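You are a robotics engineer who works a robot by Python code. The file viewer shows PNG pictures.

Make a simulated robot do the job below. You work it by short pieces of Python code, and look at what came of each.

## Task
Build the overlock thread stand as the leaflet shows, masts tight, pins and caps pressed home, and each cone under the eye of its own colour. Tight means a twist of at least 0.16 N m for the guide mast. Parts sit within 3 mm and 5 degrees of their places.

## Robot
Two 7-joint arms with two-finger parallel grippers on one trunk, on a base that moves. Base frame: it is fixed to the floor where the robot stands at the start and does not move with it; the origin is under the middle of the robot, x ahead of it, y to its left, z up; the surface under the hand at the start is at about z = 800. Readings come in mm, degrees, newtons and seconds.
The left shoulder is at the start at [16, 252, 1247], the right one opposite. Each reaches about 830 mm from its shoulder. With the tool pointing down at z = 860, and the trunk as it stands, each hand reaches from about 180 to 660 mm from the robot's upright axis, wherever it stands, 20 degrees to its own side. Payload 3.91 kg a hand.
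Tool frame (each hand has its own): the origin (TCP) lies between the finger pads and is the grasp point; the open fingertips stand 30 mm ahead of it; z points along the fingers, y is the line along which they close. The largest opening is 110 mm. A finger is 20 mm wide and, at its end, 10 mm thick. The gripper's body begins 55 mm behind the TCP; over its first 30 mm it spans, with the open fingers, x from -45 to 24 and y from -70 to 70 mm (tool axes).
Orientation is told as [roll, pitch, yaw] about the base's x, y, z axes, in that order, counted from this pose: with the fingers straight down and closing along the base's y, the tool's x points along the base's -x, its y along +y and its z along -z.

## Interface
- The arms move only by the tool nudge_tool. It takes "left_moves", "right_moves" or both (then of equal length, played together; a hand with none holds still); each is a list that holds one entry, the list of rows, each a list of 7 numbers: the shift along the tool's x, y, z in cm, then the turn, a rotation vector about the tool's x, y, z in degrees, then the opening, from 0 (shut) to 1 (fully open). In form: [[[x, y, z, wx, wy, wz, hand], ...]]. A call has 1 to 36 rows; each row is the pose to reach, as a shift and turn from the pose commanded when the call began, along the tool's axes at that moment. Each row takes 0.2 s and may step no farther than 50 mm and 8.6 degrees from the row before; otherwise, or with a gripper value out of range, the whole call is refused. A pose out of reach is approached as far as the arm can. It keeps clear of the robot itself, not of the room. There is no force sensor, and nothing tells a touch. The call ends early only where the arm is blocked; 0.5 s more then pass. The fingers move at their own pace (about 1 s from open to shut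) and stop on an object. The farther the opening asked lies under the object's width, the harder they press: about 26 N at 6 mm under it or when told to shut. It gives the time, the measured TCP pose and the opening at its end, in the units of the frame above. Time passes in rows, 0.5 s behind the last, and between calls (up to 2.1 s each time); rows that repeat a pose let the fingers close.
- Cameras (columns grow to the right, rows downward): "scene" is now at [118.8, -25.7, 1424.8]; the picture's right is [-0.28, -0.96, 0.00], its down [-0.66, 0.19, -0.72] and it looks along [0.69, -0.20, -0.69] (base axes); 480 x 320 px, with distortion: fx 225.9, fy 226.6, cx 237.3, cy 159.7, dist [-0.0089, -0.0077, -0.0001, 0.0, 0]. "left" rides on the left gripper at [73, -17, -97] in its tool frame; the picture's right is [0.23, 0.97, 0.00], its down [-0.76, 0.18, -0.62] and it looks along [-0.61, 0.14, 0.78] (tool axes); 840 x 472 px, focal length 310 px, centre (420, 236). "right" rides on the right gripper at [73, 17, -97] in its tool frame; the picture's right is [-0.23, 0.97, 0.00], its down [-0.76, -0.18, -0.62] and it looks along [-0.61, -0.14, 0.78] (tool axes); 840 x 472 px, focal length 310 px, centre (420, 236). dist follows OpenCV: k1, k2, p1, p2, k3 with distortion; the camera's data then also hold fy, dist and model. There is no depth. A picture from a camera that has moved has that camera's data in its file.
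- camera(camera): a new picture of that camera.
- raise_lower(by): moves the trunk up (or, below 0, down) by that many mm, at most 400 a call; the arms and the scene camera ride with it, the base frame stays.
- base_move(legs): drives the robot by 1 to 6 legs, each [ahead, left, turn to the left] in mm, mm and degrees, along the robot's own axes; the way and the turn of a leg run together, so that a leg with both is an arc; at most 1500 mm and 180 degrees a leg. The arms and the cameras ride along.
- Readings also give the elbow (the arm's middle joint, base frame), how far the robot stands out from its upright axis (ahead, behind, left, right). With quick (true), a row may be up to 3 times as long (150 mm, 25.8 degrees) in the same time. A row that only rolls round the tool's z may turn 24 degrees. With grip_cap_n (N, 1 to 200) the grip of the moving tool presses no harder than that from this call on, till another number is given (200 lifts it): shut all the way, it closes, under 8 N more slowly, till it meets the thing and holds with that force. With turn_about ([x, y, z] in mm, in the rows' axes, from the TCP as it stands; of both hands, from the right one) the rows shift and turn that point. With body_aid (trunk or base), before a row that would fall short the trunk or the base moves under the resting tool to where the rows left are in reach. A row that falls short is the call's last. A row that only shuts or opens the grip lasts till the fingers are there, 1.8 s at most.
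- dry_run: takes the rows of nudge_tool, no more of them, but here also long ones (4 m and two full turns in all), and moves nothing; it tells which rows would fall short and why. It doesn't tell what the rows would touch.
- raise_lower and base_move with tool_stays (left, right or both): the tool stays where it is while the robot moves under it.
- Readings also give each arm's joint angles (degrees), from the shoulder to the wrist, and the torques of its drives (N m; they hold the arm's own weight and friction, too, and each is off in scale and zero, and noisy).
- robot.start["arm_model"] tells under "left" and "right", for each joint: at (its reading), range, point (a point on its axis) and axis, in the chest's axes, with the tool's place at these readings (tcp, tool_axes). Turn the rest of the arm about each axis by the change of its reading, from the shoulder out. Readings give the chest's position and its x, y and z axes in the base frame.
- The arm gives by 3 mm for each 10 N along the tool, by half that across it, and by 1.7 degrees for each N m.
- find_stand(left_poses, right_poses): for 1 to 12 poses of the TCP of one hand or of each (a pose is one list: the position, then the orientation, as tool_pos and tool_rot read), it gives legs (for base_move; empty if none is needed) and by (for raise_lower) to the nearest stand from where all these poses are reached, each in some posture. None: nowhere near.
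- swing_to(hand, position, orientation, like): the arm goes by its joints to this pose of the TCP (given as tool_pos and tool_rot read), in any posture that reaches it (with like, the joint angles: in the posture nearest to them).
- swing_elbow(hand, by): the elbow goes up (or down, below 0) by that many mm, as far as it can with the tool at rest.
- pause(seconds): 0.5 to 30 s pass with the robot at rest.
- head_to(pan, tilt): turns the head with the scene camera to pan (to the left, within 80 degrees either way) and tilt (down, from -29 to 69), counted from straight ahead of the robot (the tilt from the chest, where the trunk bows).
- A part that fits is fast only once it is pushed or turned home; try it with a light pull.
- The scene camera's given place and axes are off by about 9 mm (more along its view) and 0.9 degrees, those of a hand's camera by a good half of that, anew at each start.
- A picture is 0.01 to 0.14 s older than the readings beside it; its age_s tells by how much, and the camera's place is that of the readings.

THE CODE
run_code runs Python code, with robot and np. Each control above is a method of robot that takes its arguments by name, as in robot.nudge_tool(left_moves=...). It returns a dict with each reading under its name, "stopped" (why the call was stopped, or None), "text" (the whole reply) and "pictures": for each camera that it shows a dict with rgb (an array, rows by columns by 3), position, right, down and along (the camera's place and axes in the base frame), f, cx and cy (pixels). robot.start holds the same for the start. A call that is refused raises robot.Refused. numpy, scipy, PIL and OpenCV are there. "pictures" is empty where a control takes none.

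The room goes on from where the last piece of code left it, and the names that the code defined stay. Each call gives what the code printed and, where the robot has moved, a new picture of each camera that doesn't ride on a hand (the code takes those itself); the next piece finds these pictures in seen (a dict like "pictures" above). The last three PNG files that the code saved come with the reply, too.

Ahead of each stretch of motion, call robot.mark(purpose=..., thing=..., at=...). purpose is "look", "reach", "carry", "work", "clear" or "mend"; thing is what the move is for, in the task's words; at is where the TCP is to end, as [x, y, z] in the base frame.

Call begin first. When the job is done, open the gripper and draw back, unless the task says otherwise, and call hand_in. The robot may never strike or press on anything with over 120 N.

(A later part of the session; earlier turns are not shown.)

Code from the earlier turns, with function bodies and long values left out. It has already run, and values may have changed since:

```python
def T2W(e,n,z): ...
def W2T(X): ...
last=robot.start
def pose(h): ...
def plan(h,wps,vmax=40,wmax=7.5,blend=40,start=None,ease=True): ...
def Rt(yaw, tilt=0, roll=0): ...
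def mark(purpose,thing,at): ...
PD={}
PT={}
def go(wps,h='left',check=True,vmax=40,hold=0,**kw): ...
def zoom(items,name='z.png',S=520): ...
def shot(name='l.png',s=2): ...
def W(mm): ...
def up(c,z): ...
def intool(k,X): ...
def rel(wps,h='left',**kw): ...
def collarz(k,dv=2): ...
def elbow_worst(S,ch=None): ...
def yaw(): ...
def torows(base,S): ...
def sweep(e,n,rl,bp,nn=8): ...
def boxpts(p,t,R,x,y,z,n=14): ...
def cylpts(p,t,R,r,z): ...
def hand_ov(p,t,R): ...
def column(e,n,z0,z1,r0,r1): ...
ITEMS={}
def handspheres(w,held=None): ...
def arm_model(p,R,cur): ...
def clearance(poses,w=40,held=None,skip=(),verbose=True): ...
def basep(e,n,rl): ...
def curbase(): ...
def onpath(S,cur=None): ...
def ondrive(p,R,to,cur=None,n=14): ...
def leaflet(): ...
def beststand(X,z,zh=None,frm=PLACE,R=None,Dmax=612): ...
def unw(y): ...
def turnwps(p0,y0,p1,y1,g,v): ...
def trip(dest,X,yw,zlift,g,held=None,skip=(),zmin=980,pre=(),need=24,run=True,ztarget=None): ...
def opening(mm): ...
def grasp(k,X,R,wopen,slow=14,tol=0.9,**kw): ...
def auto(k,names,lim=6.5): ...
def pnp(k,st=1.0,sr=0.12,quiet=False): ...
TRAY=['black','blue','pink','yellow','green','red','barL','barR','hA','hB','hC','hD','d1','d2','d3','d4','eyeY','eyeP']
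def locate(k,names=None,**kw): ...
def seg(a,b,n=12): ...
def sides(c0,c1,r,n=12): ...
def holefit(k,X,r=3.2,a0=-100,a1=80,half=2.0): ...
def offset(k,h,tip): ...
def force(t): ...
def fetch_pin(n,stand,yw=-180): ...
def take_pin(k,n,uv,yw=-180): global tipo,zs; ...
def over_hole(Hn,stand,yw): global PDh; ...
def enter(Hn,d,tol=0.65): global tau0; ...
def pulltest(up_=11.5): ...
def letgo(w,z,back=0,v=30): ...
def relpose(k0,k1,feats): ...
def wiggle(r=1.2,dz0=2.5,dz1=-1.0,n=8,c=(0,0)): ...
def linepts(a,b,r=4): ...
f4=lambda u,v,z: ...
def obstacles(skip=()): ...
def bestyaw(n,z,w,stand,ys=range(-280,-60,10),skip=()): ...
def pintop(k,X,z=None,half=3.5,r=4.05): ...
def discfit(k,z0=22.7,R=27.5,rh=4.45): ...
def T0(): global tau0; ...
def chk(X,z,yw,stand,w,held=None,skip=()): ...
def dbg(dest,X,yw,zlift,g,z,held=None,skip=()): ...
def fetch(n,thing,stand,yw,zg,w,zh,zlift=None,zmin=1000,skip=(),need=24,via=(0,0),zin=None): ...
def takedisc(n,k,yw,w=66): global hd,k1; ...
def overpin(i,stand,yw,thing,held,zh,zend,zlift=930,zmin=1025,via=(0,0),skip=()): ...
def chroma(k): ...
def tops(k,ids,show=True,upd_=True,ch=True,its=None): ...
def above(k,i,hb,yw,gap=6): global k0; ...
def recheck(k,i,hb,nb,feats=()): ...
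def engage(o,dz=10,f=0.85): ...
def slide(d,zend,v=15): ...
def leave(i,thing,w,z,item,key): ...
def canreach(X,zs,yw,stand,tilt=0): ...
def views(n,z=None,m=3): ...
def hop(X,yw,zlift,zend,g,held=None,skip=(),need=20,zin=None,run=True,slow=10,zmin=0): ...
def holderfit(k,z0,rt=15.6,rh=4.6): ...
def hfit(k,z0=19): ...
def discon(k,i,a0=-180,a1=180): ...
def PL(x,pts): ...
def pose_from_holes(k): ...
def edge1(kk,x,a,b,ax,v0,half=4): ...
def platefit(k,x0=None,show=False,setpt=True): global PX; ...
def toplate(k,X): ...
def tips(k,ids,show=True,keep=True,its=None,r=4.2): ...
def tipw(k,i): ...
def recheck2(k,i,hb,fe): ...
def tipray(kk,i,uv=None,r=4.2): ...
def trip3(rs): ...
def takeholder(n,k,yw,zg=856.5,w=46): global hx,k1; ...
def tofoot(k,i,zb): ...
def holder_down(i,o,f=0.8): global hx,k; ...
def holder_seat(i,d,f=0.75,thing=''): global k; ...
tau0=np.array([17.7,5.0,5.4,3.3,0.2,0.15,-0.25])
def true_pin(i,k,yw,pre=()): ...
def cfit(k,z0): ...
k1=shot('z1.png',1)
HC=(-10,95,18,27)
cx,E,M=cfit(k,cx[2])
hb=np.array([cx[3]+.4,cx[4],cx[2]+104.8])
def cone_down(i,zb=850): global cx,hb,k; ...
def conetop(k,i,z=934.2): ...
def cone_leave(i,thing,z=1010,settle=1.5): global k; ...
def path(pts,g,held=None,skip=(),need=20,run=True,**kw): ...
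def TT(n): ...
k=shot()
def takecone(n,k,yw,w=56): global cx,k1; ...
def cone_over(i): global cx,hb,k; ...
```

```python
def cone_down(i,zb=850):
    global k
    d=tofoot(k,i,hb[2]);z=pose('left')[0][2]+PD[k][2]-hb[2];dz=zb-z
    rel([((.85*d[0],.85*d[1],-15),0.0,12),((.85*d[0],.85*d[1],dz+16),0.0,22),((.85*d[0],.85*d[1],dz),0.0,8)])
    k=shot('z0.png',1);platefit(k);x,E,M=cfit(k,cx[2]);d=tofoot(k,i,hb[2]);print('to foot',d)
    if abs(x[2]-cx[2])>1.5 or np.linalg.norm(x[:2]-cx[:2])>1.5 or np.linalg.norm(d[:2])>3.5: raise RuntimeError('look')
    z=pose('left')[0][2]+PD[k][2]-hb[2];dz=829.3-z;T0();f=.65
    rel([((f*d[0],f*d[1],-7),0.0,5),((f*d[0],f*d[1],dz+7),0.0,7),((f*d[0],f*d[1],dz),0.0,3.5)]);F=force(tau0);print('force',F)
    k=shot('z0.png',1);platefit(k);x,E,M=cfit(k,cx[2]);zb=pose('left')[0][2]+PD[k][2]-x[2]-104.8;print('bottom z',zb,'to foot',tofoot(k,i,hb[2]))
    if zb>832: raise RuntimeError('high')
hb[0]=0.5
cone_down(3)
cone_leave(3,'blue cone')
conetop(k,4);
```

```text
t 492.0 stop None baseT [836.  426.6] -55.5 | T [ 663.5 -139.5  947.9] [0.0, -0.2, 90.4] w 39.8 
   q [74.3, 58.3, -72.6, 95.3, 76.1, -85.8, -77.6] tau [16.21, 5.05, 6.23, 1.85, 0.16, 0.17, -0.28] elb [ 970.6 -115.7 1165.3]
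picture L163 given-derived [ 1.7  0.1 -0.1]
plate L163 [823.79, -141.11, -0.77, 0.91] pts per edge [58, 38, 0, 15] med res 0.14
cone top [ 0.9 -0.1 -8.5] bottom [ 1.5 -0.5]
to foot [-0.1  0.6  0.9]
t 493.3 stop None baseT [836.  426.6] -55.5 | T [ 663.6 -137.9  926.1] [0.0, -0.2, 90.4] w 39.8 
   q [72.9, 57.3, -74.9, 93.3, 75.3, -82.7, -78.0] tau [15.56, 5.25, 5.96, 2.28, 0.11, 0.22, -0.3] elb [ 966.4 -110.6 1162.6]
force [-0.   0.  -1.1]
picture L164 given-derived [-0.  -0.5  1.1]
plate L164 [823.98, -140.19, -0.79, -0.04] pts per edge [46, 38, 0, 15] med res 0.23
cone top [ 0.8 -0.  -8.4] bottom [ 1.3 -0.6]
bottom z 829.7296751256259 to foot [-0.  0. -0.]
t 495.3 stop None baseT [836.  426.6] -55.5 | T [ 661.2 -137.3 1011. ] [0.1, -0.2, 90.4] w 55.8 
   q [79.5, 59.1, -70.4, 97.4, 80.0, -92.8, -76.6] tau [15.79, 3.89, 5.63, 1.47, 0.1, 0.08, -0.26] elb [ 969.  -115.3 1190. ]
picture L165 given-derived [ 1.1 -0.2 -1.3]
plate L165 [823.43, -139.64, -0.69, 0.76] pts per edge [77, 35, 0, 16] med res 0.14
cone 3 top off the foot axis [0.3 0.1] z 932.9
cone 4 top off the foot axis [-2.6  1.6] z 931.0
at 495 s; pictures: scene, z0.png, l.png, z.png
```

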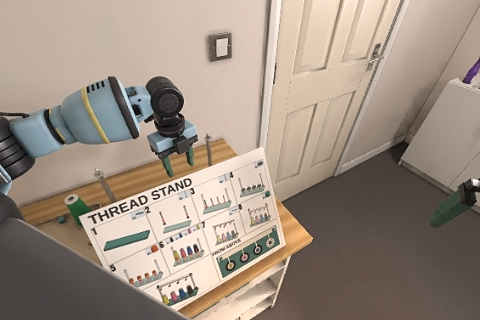

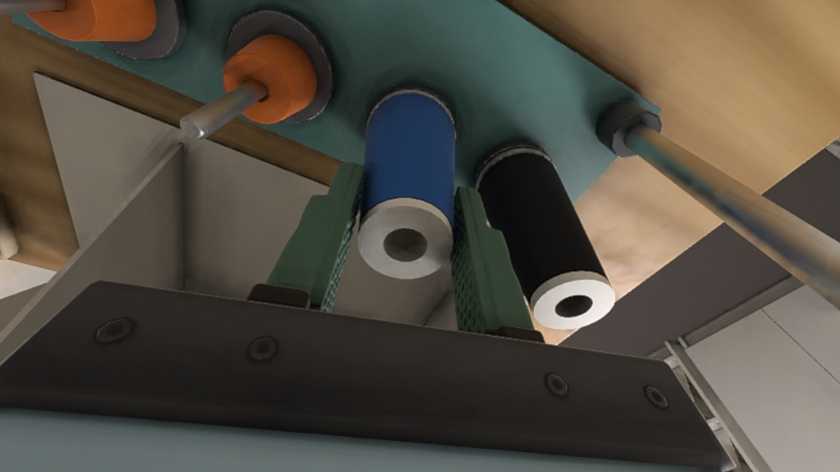

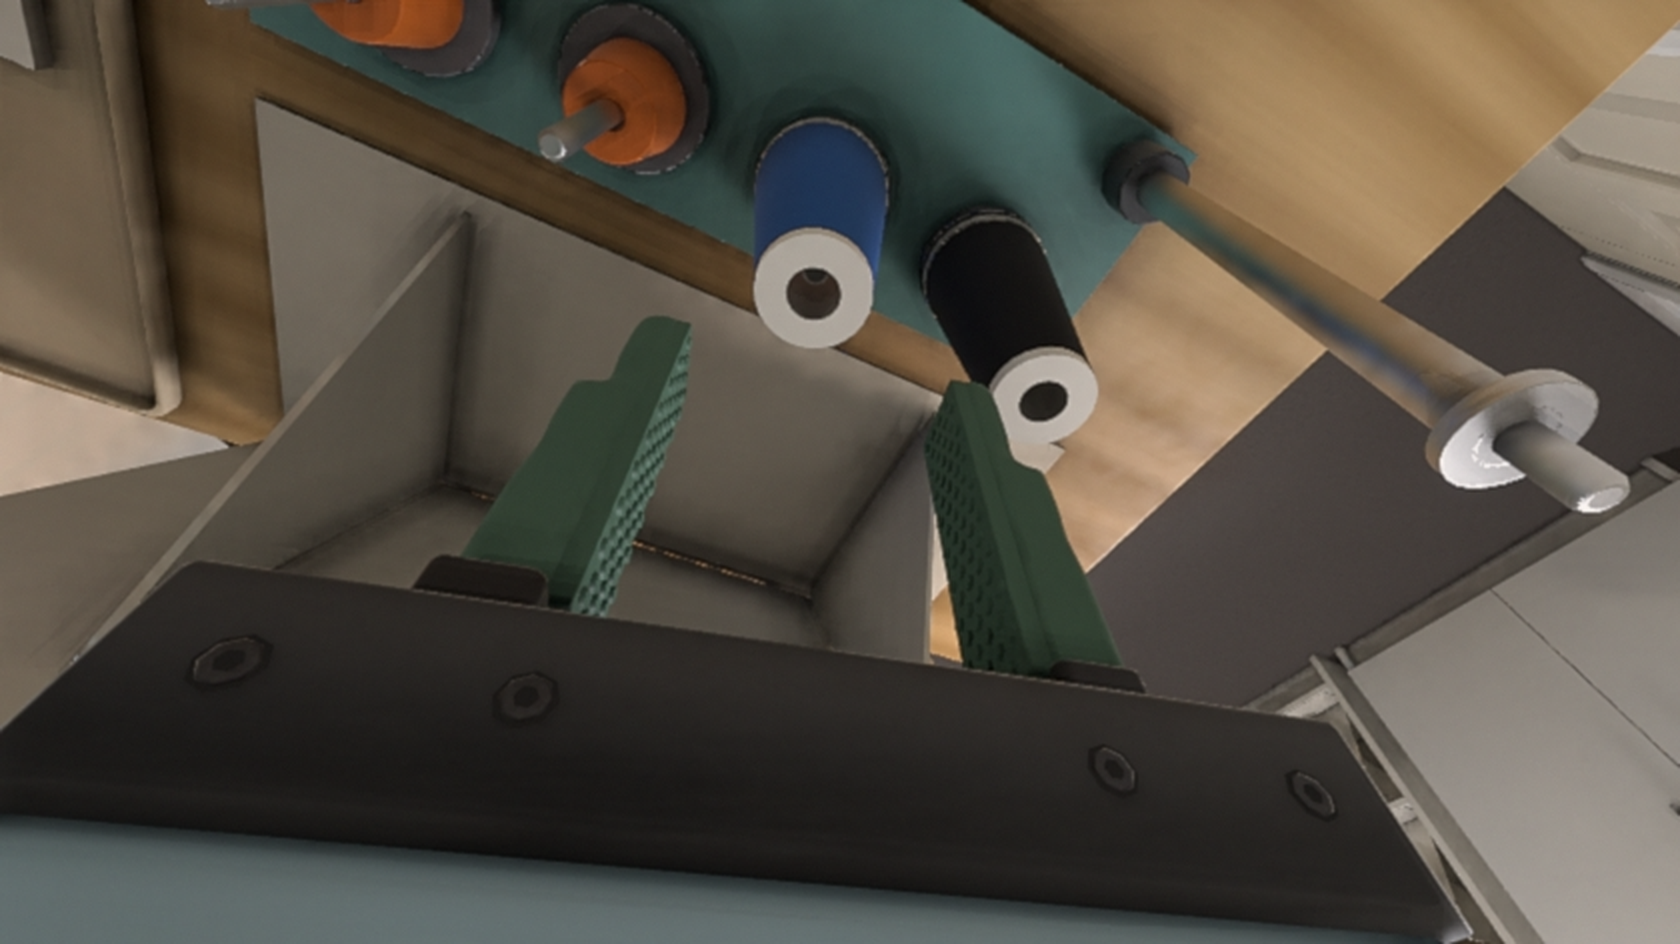

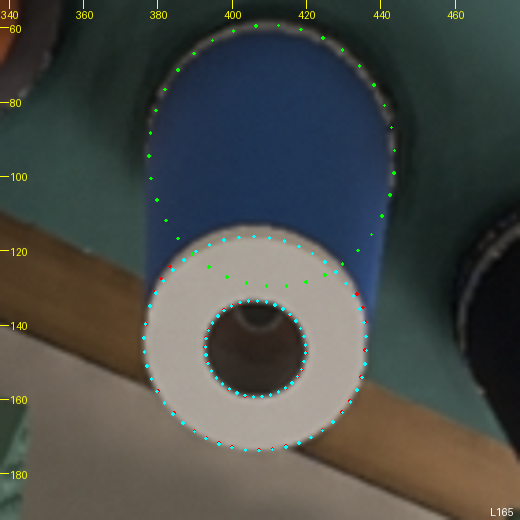

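```python
mark('reach','pink thread cone',up(PT['pink'],903))
path([(730,-125,1022,-267,35),(900,-120,1025,-260,42),(1100,-150,1015,-252,42),(*TT('pink'),1000,-250,25),(*TT('pink'),985,-250,10)],W(56))
k=shot();locate(k);print(intool(k,PT['pink']))
```

```text
clear [('finger/sL', 45), ('body-/leaflet', 46), ('finger/pink', 49), ('finger/C3', 52), ('body/leaflet', 59)] reach 339 454 q2 58 129
t 499.1 stop None baseT [836.1 426.6] -55.5 | T [1159.1 -160.4  985.5] [0.0, 0.3, 109.7] w 55.8 
   q [76.0, 130.2, -97.4, 108.6, 97.3, -60.3, -118.1] tau [-4.03, 7.47, 4.39, -0.71, 0.13, 0.22, -0.19] elb [1268.7   86.2 1321.2]
picture L166 given-derived [ 0.3 -1.3  2. ]
pnp L166 ['pink', 'green', 'barL', 'barR', 'eyeY'] [-1.3, -0.27, 0.9, -0.02, -0.02, -0.0] maxres 0.14
[-2.9  0.8 74.8]
at 499 s; pictures: scene, l.png
```

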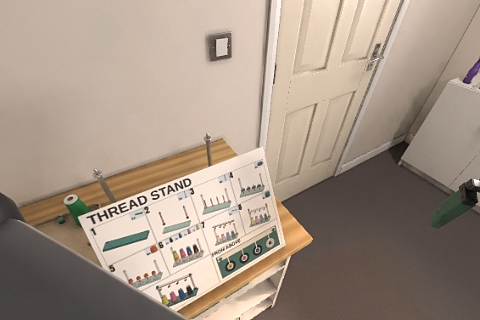

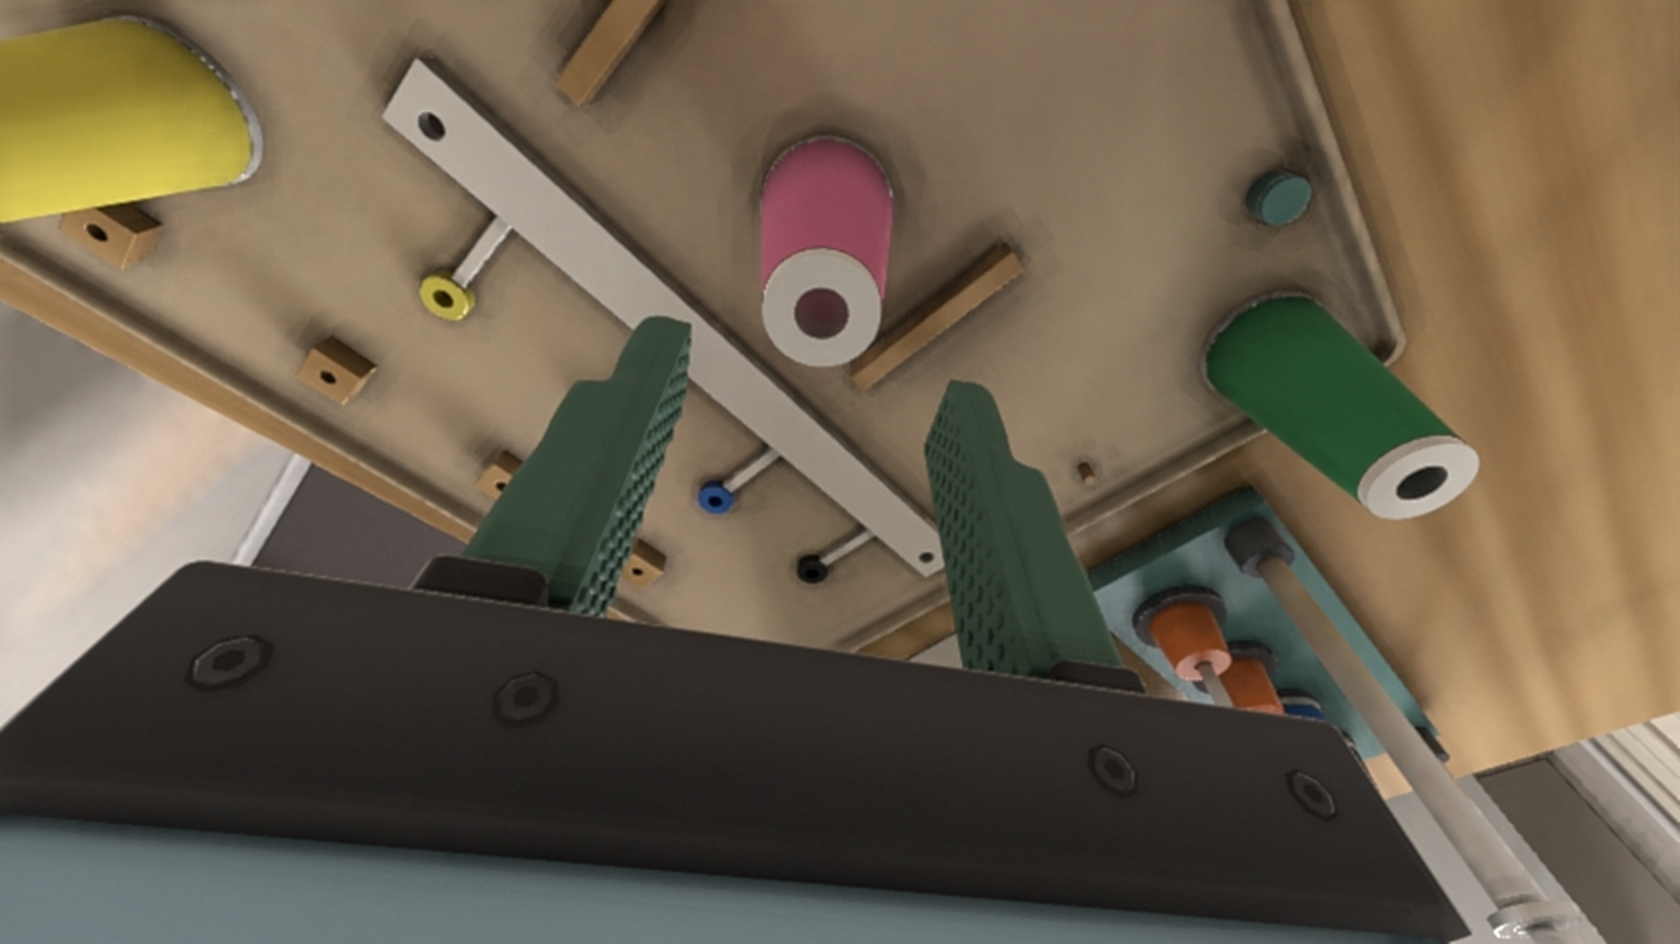

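```python
takecone('pink',k,-250)
mark('carry','pink cone onto the second holder from the left',up(PT['H2'],925))
path([(*TT('pink'),945,-250,25),(1100,-148,1005,-252,40),(960,-122,1050,-258,42),(830,-121,1056,-264,42),(775,-131,1055,-267,32),(*TT('H2'),1048,-268,20),(*TT('H2'),1034,-268,10)],0.0,HC,skip=['P2'],need=14)
cone_over(2)
```

```text
t 500.7 stop None baseT [836.  426.6] -55.5 | T [1156.9 -159.2  902.5] [0.0, 0.0, 110.1] w 55.8 
   q [78.6, 122.1, -111.6, 103.6, 93.2, -48.5, -115.2] tau [-2.63, 6.92, 3.55, 0.04, 0.12, 0.21, -0.19] elb [1256.5   49.5 1293.4]
off in tool [-0.3 -0.4  0.4]
t 501.5 stop None baseT [836.  426.6] -55.5 | T [1156.7 -159.3  902.5] [0.0, 0.1, 110.1] w 39.1 
   q [78.6, 122.1, -111.6, 103.6, 93.2, -48.5, -115.2] tau [-3.33, 6.87, 4.25, -0.21, 0.22, 0.19, -0.26] elb [1256.5   49.5 1293.4]
picture L167 given-derived [ 1.4 -1.   0.2]
cone top [-0.1 -0.2 -9.4] bottom [ 0.7 -0.1]
clear [('held/slat1', 33), ('held/C3', 35), ('held/P1', 36), ('held/sL', 45), ('finger/sL', 58)] reach 333 440 q2 70 128
t 505.4 stop None baseT [836.  426.6] -55.5 | T [ 742.3 -140.3 1034.2] [-0.3, -0.5, 92.3] w 39.1 
   q [73.6, 72.6, -62.7, 109.0, 83.8, -94.3, -76.8] tau [12.64, 6.46, 5.55, 1.66, 0.12, 0.2, -0.29] elb [1045.6 -111.3 1205.9]
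picture L168 given-derived [ 1.6 -1.4  0.5]
plate L168 [824.42, -139.95, -0.67, -0.55] pts per edge [44, 63, 11, 13] med res 0.12
cone top [ 0.1 -0.2 -9.9] bottom [ 1.1 -0.1]
to foot [ 1.4  1.7 -0.5]
at 505 s; pictures: scene, z1.png, l.png, z.png
```

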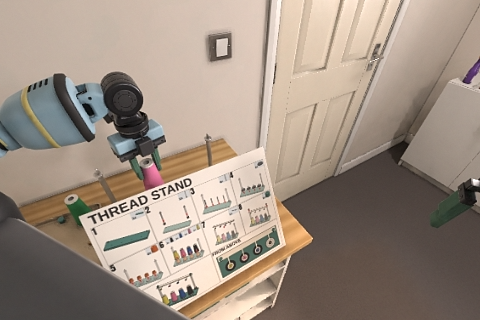

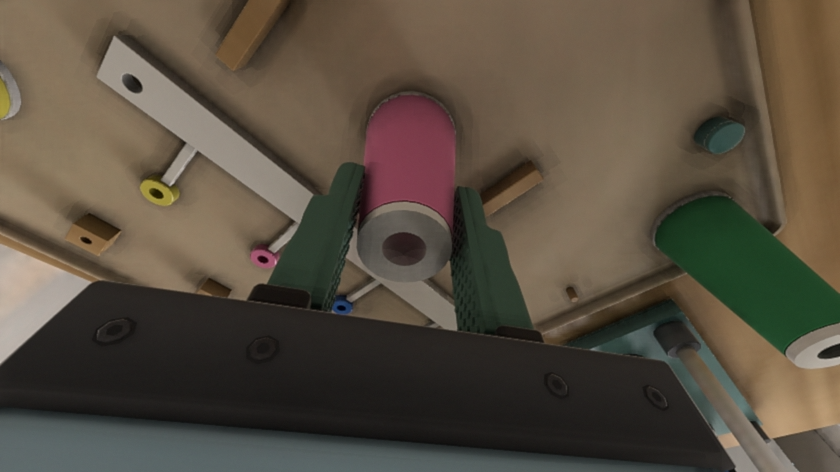

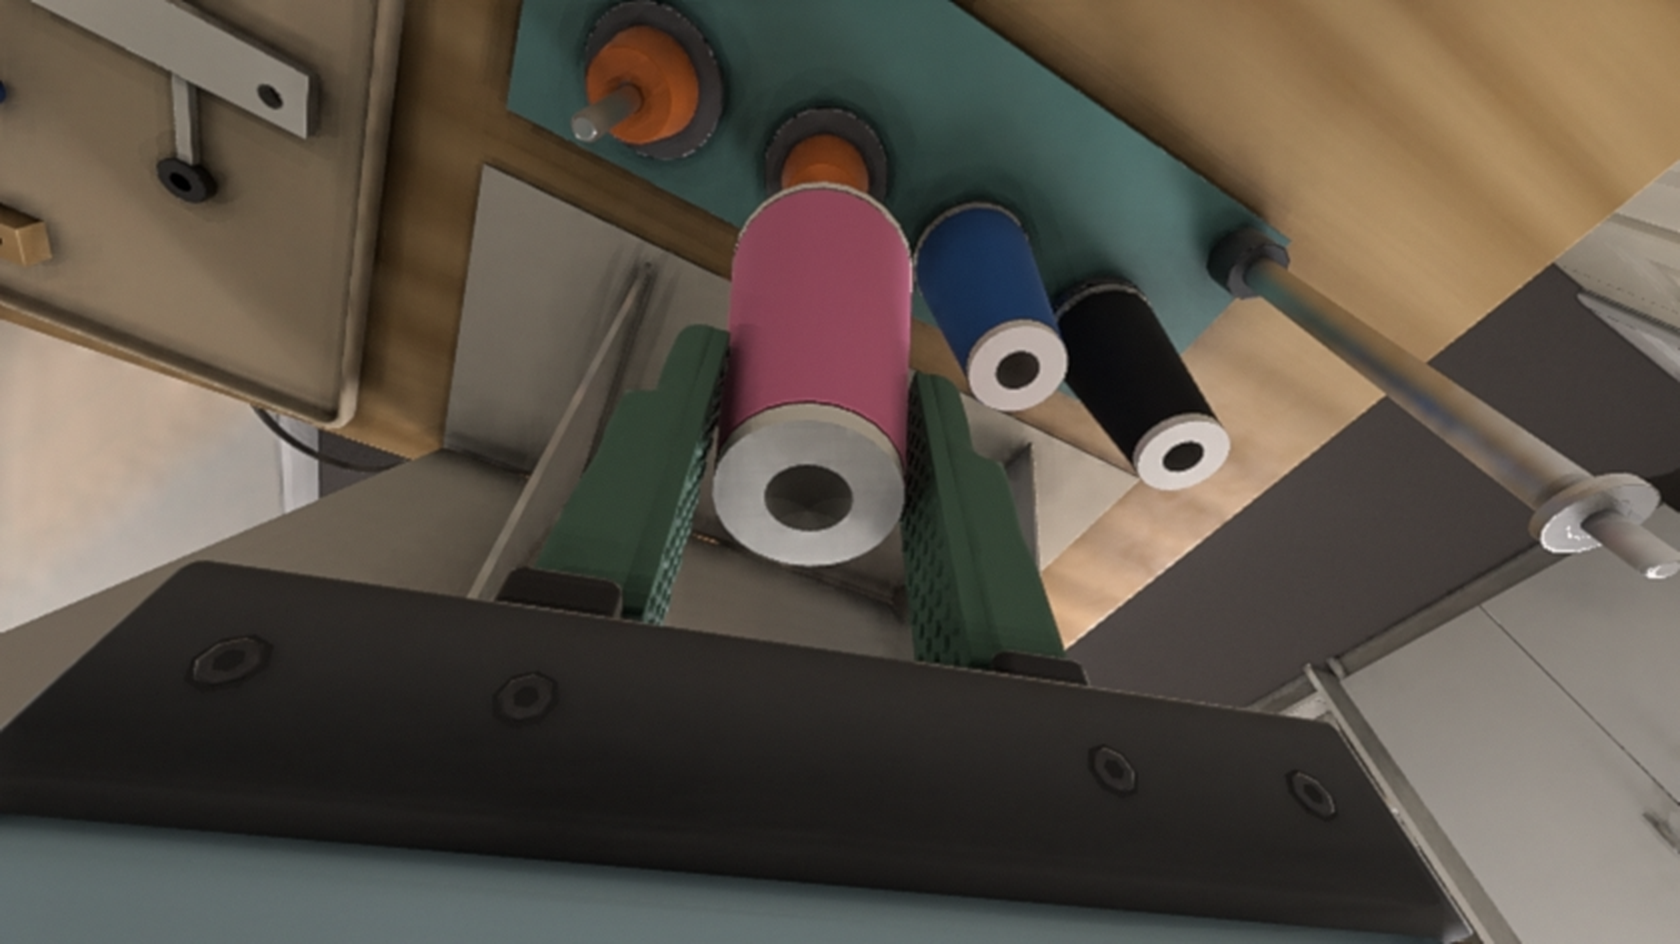

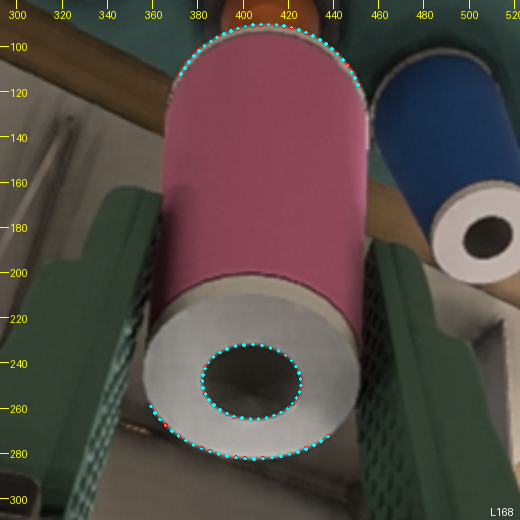

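```python
hb[:2]=0.1,-0.1
cone_down(2)
cone_leave(2,'pink cone')
for st in ((820,510,-15),(815,495,-20),(820,480,-25)):
    print(st,end=' ');chk(PT['yellow'],903,-262,st,56,None,['yellow']);canreach(PT['yellow'],[1060,1000,950,903],-262,st)
```

```text
t 507.3 stop None baseT [836.  426.6] -55.5 | T [ 742.6 -140.   943.1] [-0.3, -0.5, 92.2] w 39.1 
   q [67.1, 71.3, -69.4, 106.1, 77.4, -82.1, -77.5] tau [12.01, 7.36, 6.14, 2.57, 0.09, 0.15, -0.28] elb [1045.5 -107.1 1183.5]
picture L169 given-derived [ 1.4 -0.   2.1]
plate L169 [823.34, -140.14, -0.67, -0.67] pts per edge [35, 65, 13, 12] med res 0.12
cone top [ 0.2 -0.3 -9.9] bottom [ 1.1 -0.1]
to foot [ 0.3 -0.1 -0.7]
t 508.7 stop None baseT [836.  426.6] -55.5 | T [ 743.9 -140.3  923.9] [-0.3, -0.4, 92.2] w 39.1 
   q [65.3, 70.6, -70.1, 105.0, 76.0, -79.9, -77.6] tau [12.29, 8.63, 5.99, 1.9, 0.3, 0.2, -0.26] elb [1045.4 -108.8 1175.5]
force [ 0.9 -0.2  0.9]
picture L170 given-derived [ 2.1 -0.7  0.5]
plate L170 [823.84, -140.71, -0.7, -1.19] pts per edge [23, 66, 13, 13] med res 0.13
cone top [ 0.1 -0.3 -9.8] bottom [ 0.9 -0. ]
bottom z 830.0950492986998 to foot [-0.5 -0.2 -1.2]
t 510.7 stop None baseT [836.  426.6] -55.5 | T [ 744.1 -138.3 1011.2] [-0.2, -0.6, 92.1] w 56.1 
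   q [72.0, 73.2, -64.3, 109.5, 82.4, -90.9, -76.7] tau [12.75, 6.52, 6.19, 1.9, 0.22, 0.05, -0.2] elb [1053.7 -110.2 1199.3]
picture L171 given-derived [ 2.1 -0.7  0.8]
plate L171 [823.18, -139.59, -0.77, -0.46] pts per edge [49, 63, 12, 13] med res 0.13
cone 2 top off the foot axis [0.  0.3] z 932.9
(820, 510, -15) clear [('cam/endwall', 37), ('forearm/endwall', 37), ('elbow/endwall', 38), ('body/endwall', 46), ('wrist/endwall', 51)] reach 535 557 q2 78 81
(820, 510, -15) -262 every row is in reach
(815, 495, -20) clear [('cam/endwall', 37), ('forearm/endwall', 37), ('elbow/endwall', 38), ('body/endwall', 46), ('wrist/endwall', 51)] reach 513 536 q2 90 93
(815, 495, -20) -262 every row is in reach
(820, 480, -25) clear [('elbow/endwall', 34), ('forearm/endwall', 35), ('cam/endwall', 37), ('body/endwall', 46), ('wrist/endwall', 51)] reach 489 513 q2 102 104
(820, 480, -25) -262 every row is in reach
at 511 s; pictures: scene, z0.png, l.png, z.png
```

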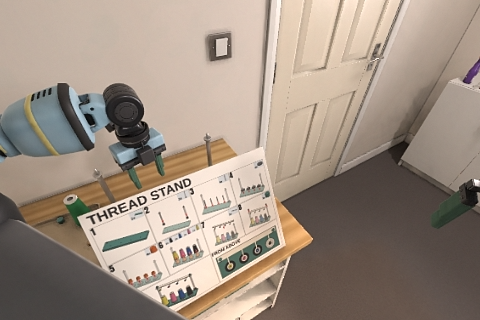

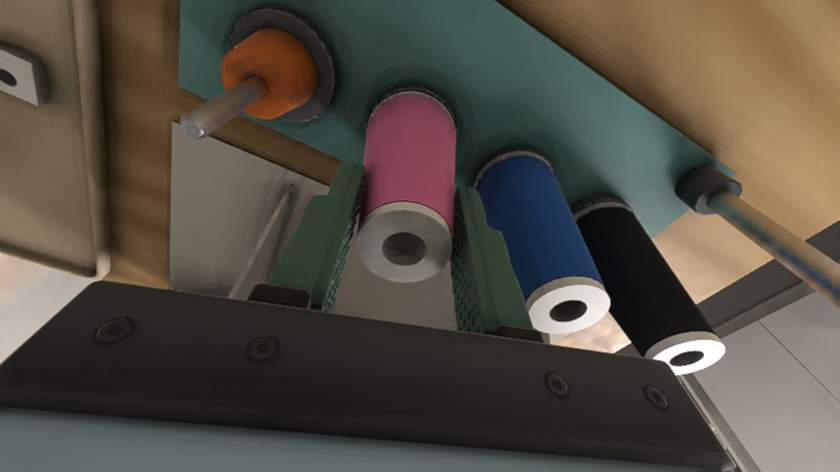

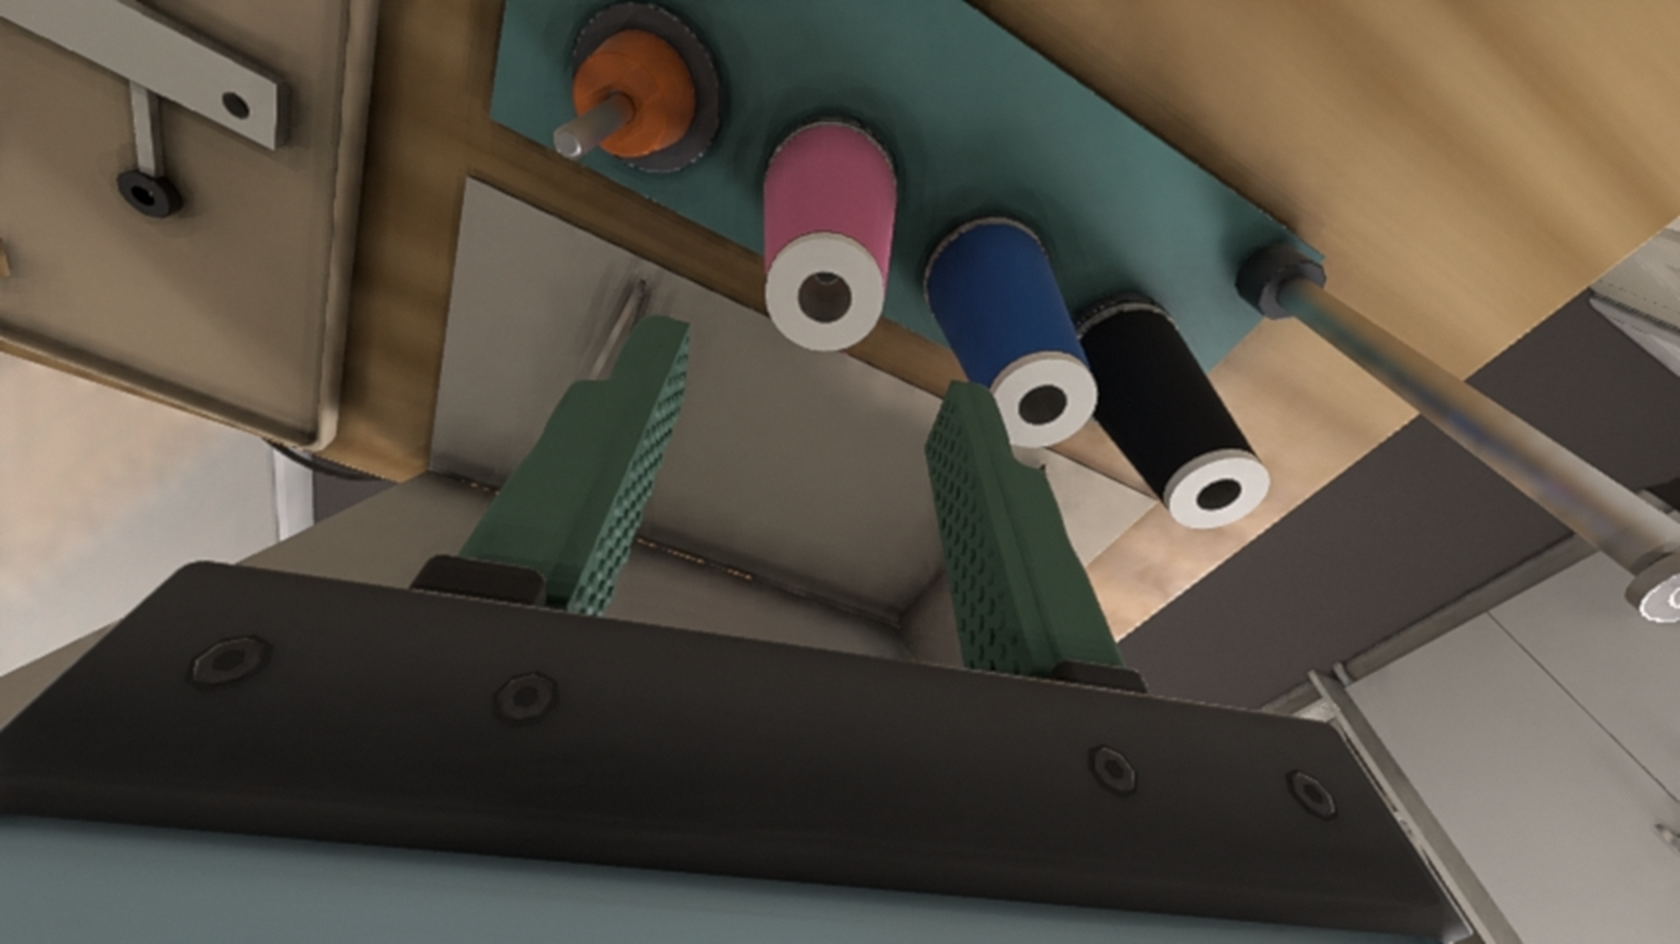

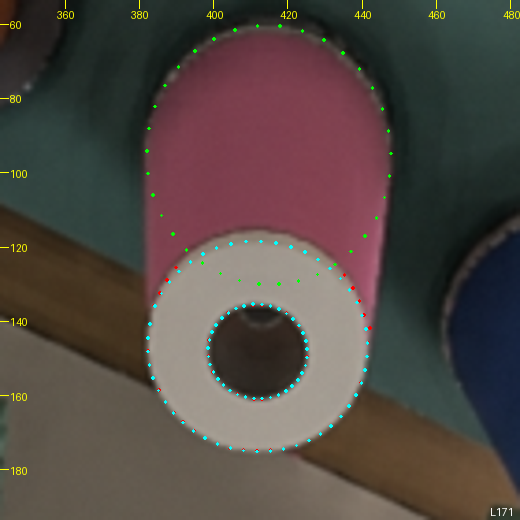

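```python
PT['bar']=0.5*(PT['barL']+PT['barR']);PT['mid']=0.5*(PT['sL']+PT['sR'])
print(W2T(PT['bar']),W2T(PT['mid']))
for st in ((870,432,-50),(880,432,-47),(860,432,-52)):
    print('==',st)
    for n,z,yw,w in (('H1',924,-216,54),('bar',838,-195,40),('mid',1038,-192,40),('cap1',840,-200,30),('sL',1050,-200,30),('sR',1050,-270,30)):
        print(n,end=' ');chk(PT[n],z,yw,st,w,None,[n,'P1','D1'])
```

```text
[1129.2  -67.3  814.6] [ 702.4 -200.   819.6]
== (870, 432, -50)
H1 clear [('body/sL', 21), ('cam/sL', 29), ('finger/sL', 31), ('neck/sL', 33), ('finger/C2', 39)] reach 418 439 q2 67 69
bar clear [('finger/slat1', 25), ('elbow/endwall', 61), ('body/slat1', 73), ('body-/slat1', 73), ('forearm/endwall', 111)] reach 318 385 q2 124 126
mid clear [('finger/C3', 83), ('finger/C2', 83), ('cam/sL', 110), ('body/leaflet', 120), ('body-/sR', 130)] reach 534 557 q2 43 46
cap1 clear [('finger/rim', 1), ('body-/green', 8), ('body/green', 27), ('finger/green', 31), ('neck/green', 39)] reach 522 565 q2 80 85
sL clear [('finger/sL', 11), ('body/sL', 76), ('body-/sL', 82), ('neck/sL', 109), ('cam/sL', 122)] reach 460 491 q2 70 72
sR clear [('finger/sR', 11), ('body/sR', 76), ('body-/sR', 82), ('neck/sR', 109), ('elbow/leaflet', 115)] reach 638 660 q2 2 9
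== (880, 432, -47)
H1 clear [('body/sL', 21), ('cam/sL', 29), ('finger/sL', 31), ('neck/sL', 33), ('finger/C2', 39)] reach 435 455 q2 60 62
bar clear [('finger/slat1', 25), ('elbow/endwall', 47), ('body/slat1', 73), ('body-/slat1', 73), ('forearm/endwall', 100)] reach 319 386 q2 117 119
mid clear [('finger/C3', 83), ('finger/C2', 83), ('cam/sL', 110), ('body/leaflet', 120), ('body-/sR', 130)] reach 552 575 q2 36 39
cap1 clear [('finger/rim', 1), ('body-/green', 8), ('body/green', 27), ('finger/green', 31), ('neck/green', 39)] reach 530 572 q2 73 79
sL clear [('finger/sL', 11), ('body/sL', 76), ('body-/sL', 82), ('neck/sL', 109), ('cam/sL', 122)] reach 475 506 q2 63 65
sR clear [('finger/sR', 11), ('body/sR', 76), ('body-/sR', 82), ('neck/sR', 109), ('elbow/leaflet', 114)] reach 658 680 q2 -2 -2
== (860, 432, -52)
H1 clear [('body/sL', 21), ('cam/sL', 29), ('finger/sL', 31), ('neck/sL', 33), ('finger/C2', 39)] reach 405 427 q2 72 74
bar clear [('finger/slat1', 25), ('body/slat1', 73), ('body-/slat1', 73), ('elbow/endwall', 74), ('cam/yellow', 114)] reach 320 386 q2 129 132
mid clear [('finger/C3', 83), ('finger/C2', 83), ('cam/sL', 110), ('body/leaflet', 120), ('body-/sR', 130)] reach 519 544 q2 49 51
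cap1 clear [('finger/rim', 1), ('body-/green', 8), ('body/green', 27), ('finger/green', 31), ('neck/green', 39)] reach 518 560 q2 84 90
sL clear [('finger/sL', 11), ('body/sL', 76), ('body-/sL', 82), ('neck/sL', 109), ('cam/sL', 122)] reach 450 482 q2 75 77
sR clear [('finger/sR', 11), ('body/sR', 76), ('body-/sR', 82), ('neck/sR', 109), ('elbow/leaflet', 121)] reach 621 645 q2 5 19
at 511 s; pictures: none, as the robot has not moved
```

```python
for st in ((820,480,-25),(825,465,-30),(830,455,-33)):
    print('==',st)
    for n,z,yw,w in (('yellow',903,-262,56),('H1',924,-216,54),('bar',838,-195,40)):
        print(n,end=' ');chk(PT[n],z,yw,st,w,None,[n,'P1','D1'])
    canreach(PT['yellow'],[1060,1000,950,903],-262,st)
```

```text
== (820, 480, -25)
yellow clear [('elbow/endwall', 34), ('forearm/endwall', 35), ('cam/endwall', 37), ('body/endwall', 46), ('wrist/endwall', 51)] reach 489 513 q2 102 104
H1 clear [('body/sL', 21), ('forearm/leaflet', 24), ('cam/sL', 29), ('finger/sL', 31), ('neck/sL', 33)] reach 545 561 q2 30 32
bar clear [('finger/slat1', 25), ('body/slat1', 73), ('body-/slat1', 73), ('elbow/endwall', 86), ('cam/yellow', 114)] reach 437 488 q2 78 81
(820, 480, -25) -262 every row is in reach
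== (825, 465, -30)
yellow clear [('elbow/endwall', 35), ('forearm/endwall', 36), ('cam/endwall', 37), ('body/endwall', 46), ('wrist/endwall', 51)] reach 468 493 q2 113 115
H1 clear [('body/sL', 21), ('cam/sL', 29), ('finger/sL', 31), ('forearm/leaflet', 32), ('neck/sL', 33)] reach 511 528 q2 39 41
bar clear [('finger/slat1', 25), ('body/slat1', 73), ('body-/slat1', 73), ('elbow/endwall', 77), ('cam/yellow', 114)] reach 406 460 q2 88 91
(825, 465, -30) -262 every row is in reach
== (830, 455, -33)
yellow clear [('elbow/endwall', 36), ('forearm/endwall', 37), ('cam/endwall', 37), ('body/endwall', 46), ('wrist/endwall', 51)] reach 455 481 q2 119 121
H1 clear [('body/sL', 21), ('cam/sL', 29), ('finger/sL', 31), ('neck/sL', 33), ('forearm/leaflet', 37)] reach 491 509 q2 44 46
bar clear [('finger/slat1', 25), ('elbow/endwall', 71), ('body/slat1', 73), ('body-/slat1', 73), ('cam/yellow', 114)] reach 386 443 q2 94 97
(830, 455, -33) -262 every row is in reach
at 511 s; pictures: scene
```

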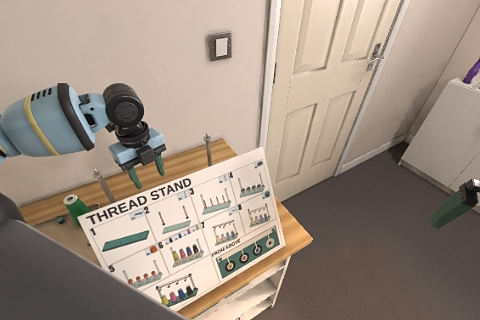

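```python
k=fetch('yellow','yellow thread cone',(825,465,-30),-260,903,56,985,zlift=1030,zmin=1075,via=(-45,-25),zin=1030,need=28)
```

```text
transit z 1090 T [1060.8 -238.  1090. ] yaw -268 -286
clear [('finger/sL', 25), ('elbow/endwall', 41), ('forearm/endwall', 62), ('body-/leaflet', 78), ('cam/endwall', 79)] reach 399 459 q2 74 110
t 513.4 stop None baseT [836.1 426.6] -55.5 | T [1062.3 -240.  1090.5] [0.2, 0.2, 74.3] w 56.1 
   q [76.6, 116.3, -72.4, 99.1, 99.7, -84.2, -145.1] tau [0.13, 8.21, 5.85, -0.34, 0.09, 0.2, -0.2] elb [1234.7   16.4 1305.5]
t 515.4 stop None baseT [829.  465.5] -30.9 | T [1309.7  -46.8 1091.2] [0.2, 0.2, 99.0] w 56.1 
   q [76.6, 116.3, -72.4, 99.2, 99.6, -84.1, -145.0] tau [0.61, 7.72, 5.56, -0.62, 0.18, 0.16, -0.22] elb [1355.5  257.4 1305.2]
clear [('elbow/endwall', 33), ('cam/endwall', 34), ('forearm/endwall', 35), ('body/endwall', 46), ('wrist/endwall', 51)] reach 460 490 q2 111 116
t 517.1 stop None baseT [829.  465.5] -30.9 | T [1358.7  -13.2  983.4] [0.1, 0.0, 99.9] w 56.1 
   q [76.8, 118.1, -93.0, 96.4, 99.2, -65.0, -152.3] tau [-1.08, 8.14, 4.58, -0.71, 0.21, 0.26, -0.23] elb [1362.4  269.6 1297.9]
picture L172 given-derived [-0.2  0.7  1.6]
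pnp L172 ['yellow', 'barL', 'barR', 'eyeY', 'eyeP'] [-0.98, 1.33, 0.56, -0.02, -0.01, -0.01] maxres 0.16
yellow in tool [ 1.5 -1.2 72.2]
at 517 s; pictures: scene, l.png
```

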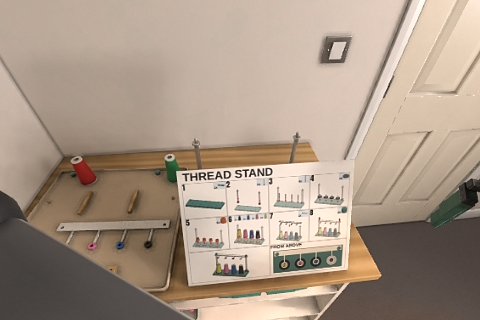

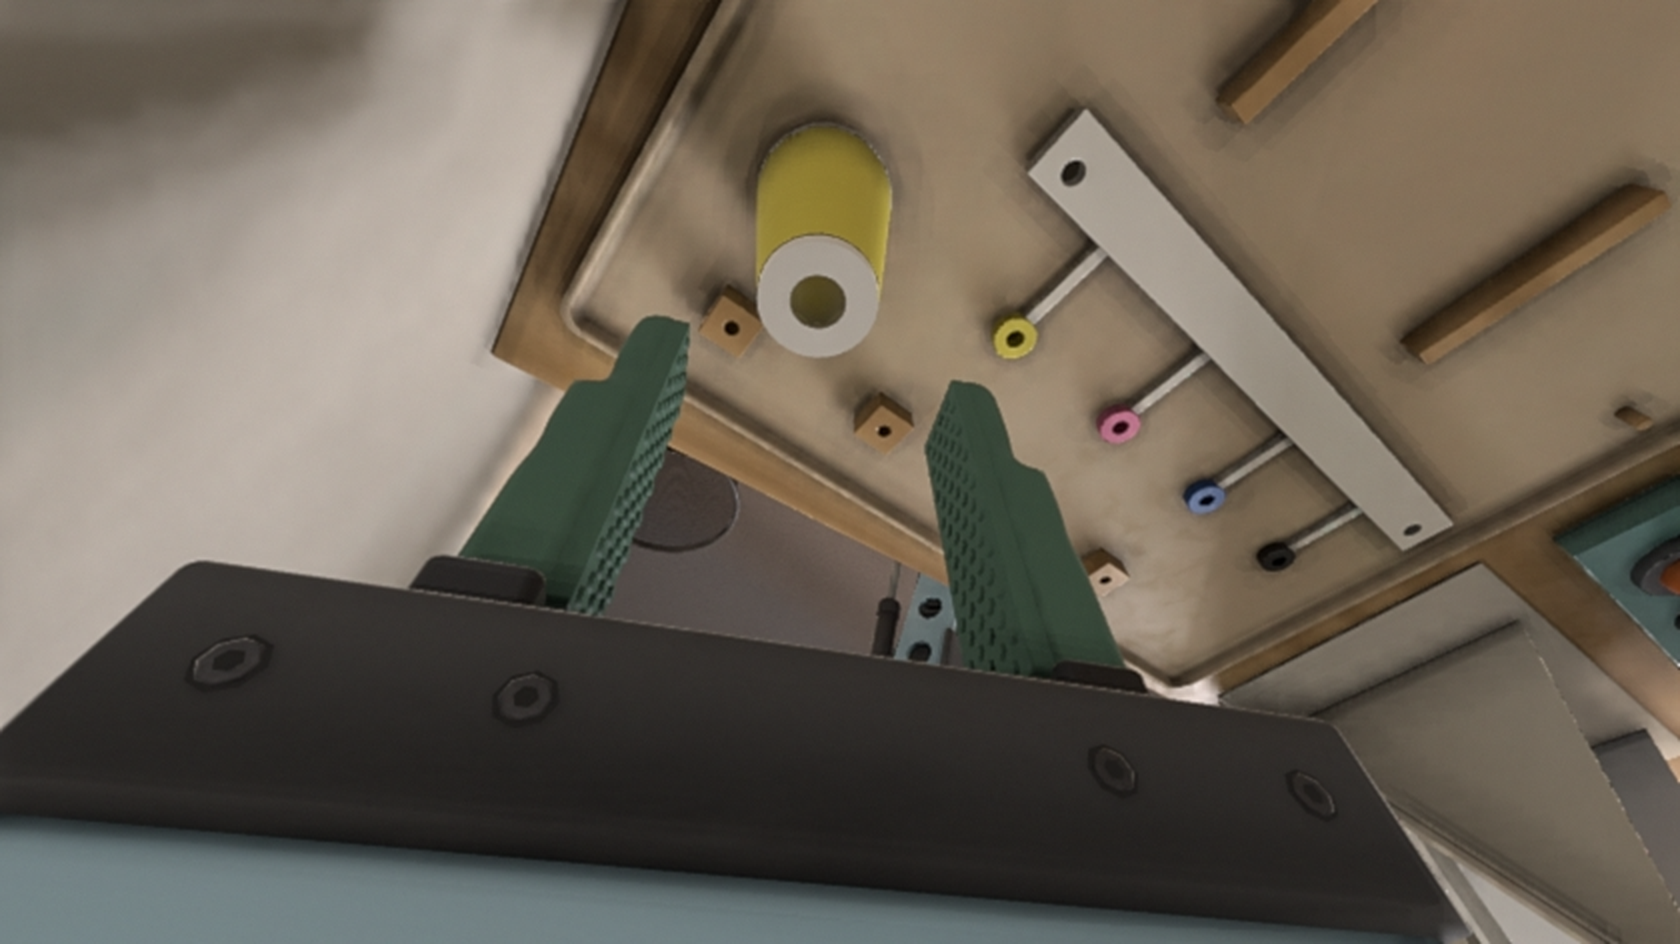

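```python
kbar=k
takecone('yellow',k,-260)
mark('carry','yellow cone onto the left-hand holder',up(PT['H1'],925))
path([(*TT('yellow'),945,-260,25),(1290,-40,990,-256,38),(1050,-105,1045,-232,45),(900,-120,1056,-219,42),(845,-128,1055,-216,28),(*TT('H1'),1048,-216,16),(*TT('H1'),1034,-216,10)],0.0,HC,skip=['P1'],need=14)
cone_over(1)
```

```text
t 518.8 stop None baseT [829.  465.5] -30.9 | T [1360.2  -12.3  903.4] [0.2, 0.0, 99.8] w 56.1 
   q [77.4, 111.1, -105.9, 91.0, 99.8, -52.3, -153.0] tau [-0.38, 8.01, 3.92, -0.99, 0.09, 0.2, -0.21] elb [1354.9  234.6 1277.9]
off in tool [1.8 0.6 1. ]
t 519.8 stop None baseT [829.  465.5] -30.9 | T [1360.2  -12.2  903.5] [0.1, 0.1, 100.3] w 39.2 
   q [77.3, 111.1, -105.8, 91.0, 99.7, -52.3, -152.5] tau [0.16, 8.29, 4.36, -0.6, 0.12, 0.16, -0.21] elb [1354.3  237.1 1279.3]
picture L173 given-derived [ 1.  -0.5  0.3]
cone top [ 1.3 -0.2 -8.8] bottom [ 1.5 -0.9]
clear [('held/rim', 32), ('cam/endwall', 33), ('held/sL', 34), ('forearm/endwall', 37), ('elbow/endwall', 37)] reach 418 510 q2 42 115
t 524.1 stop None baseT [829.  465.5] -30.9 | T [ 821.  -139.3 1030.3] [-0.2, -0.1, 143.5] w 39.2 
   q [87.6, 45.8, -75.1, 85.3, 81.0, -94.9, -46.4] tau [19.08, 2.52, 5.64, 1.69, 0.15, 0.24, -0.23] elb [1093.5   -0.2 1199.7]
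picture L174 given-derived [ 2.9 -0.8  0.6]
plate L174 [823.13, -141.66, -0.8, -0.4] pts per edge [29, 74, 21, 0] med res 0.13
cone top [ 1.1 -0.2 -8.6] bottom [ 2.  -0.2]
to foot [-0.1 -1.9 -0.4]
at 524 s; pictures: scene, z1.png, l.png, z.png
```

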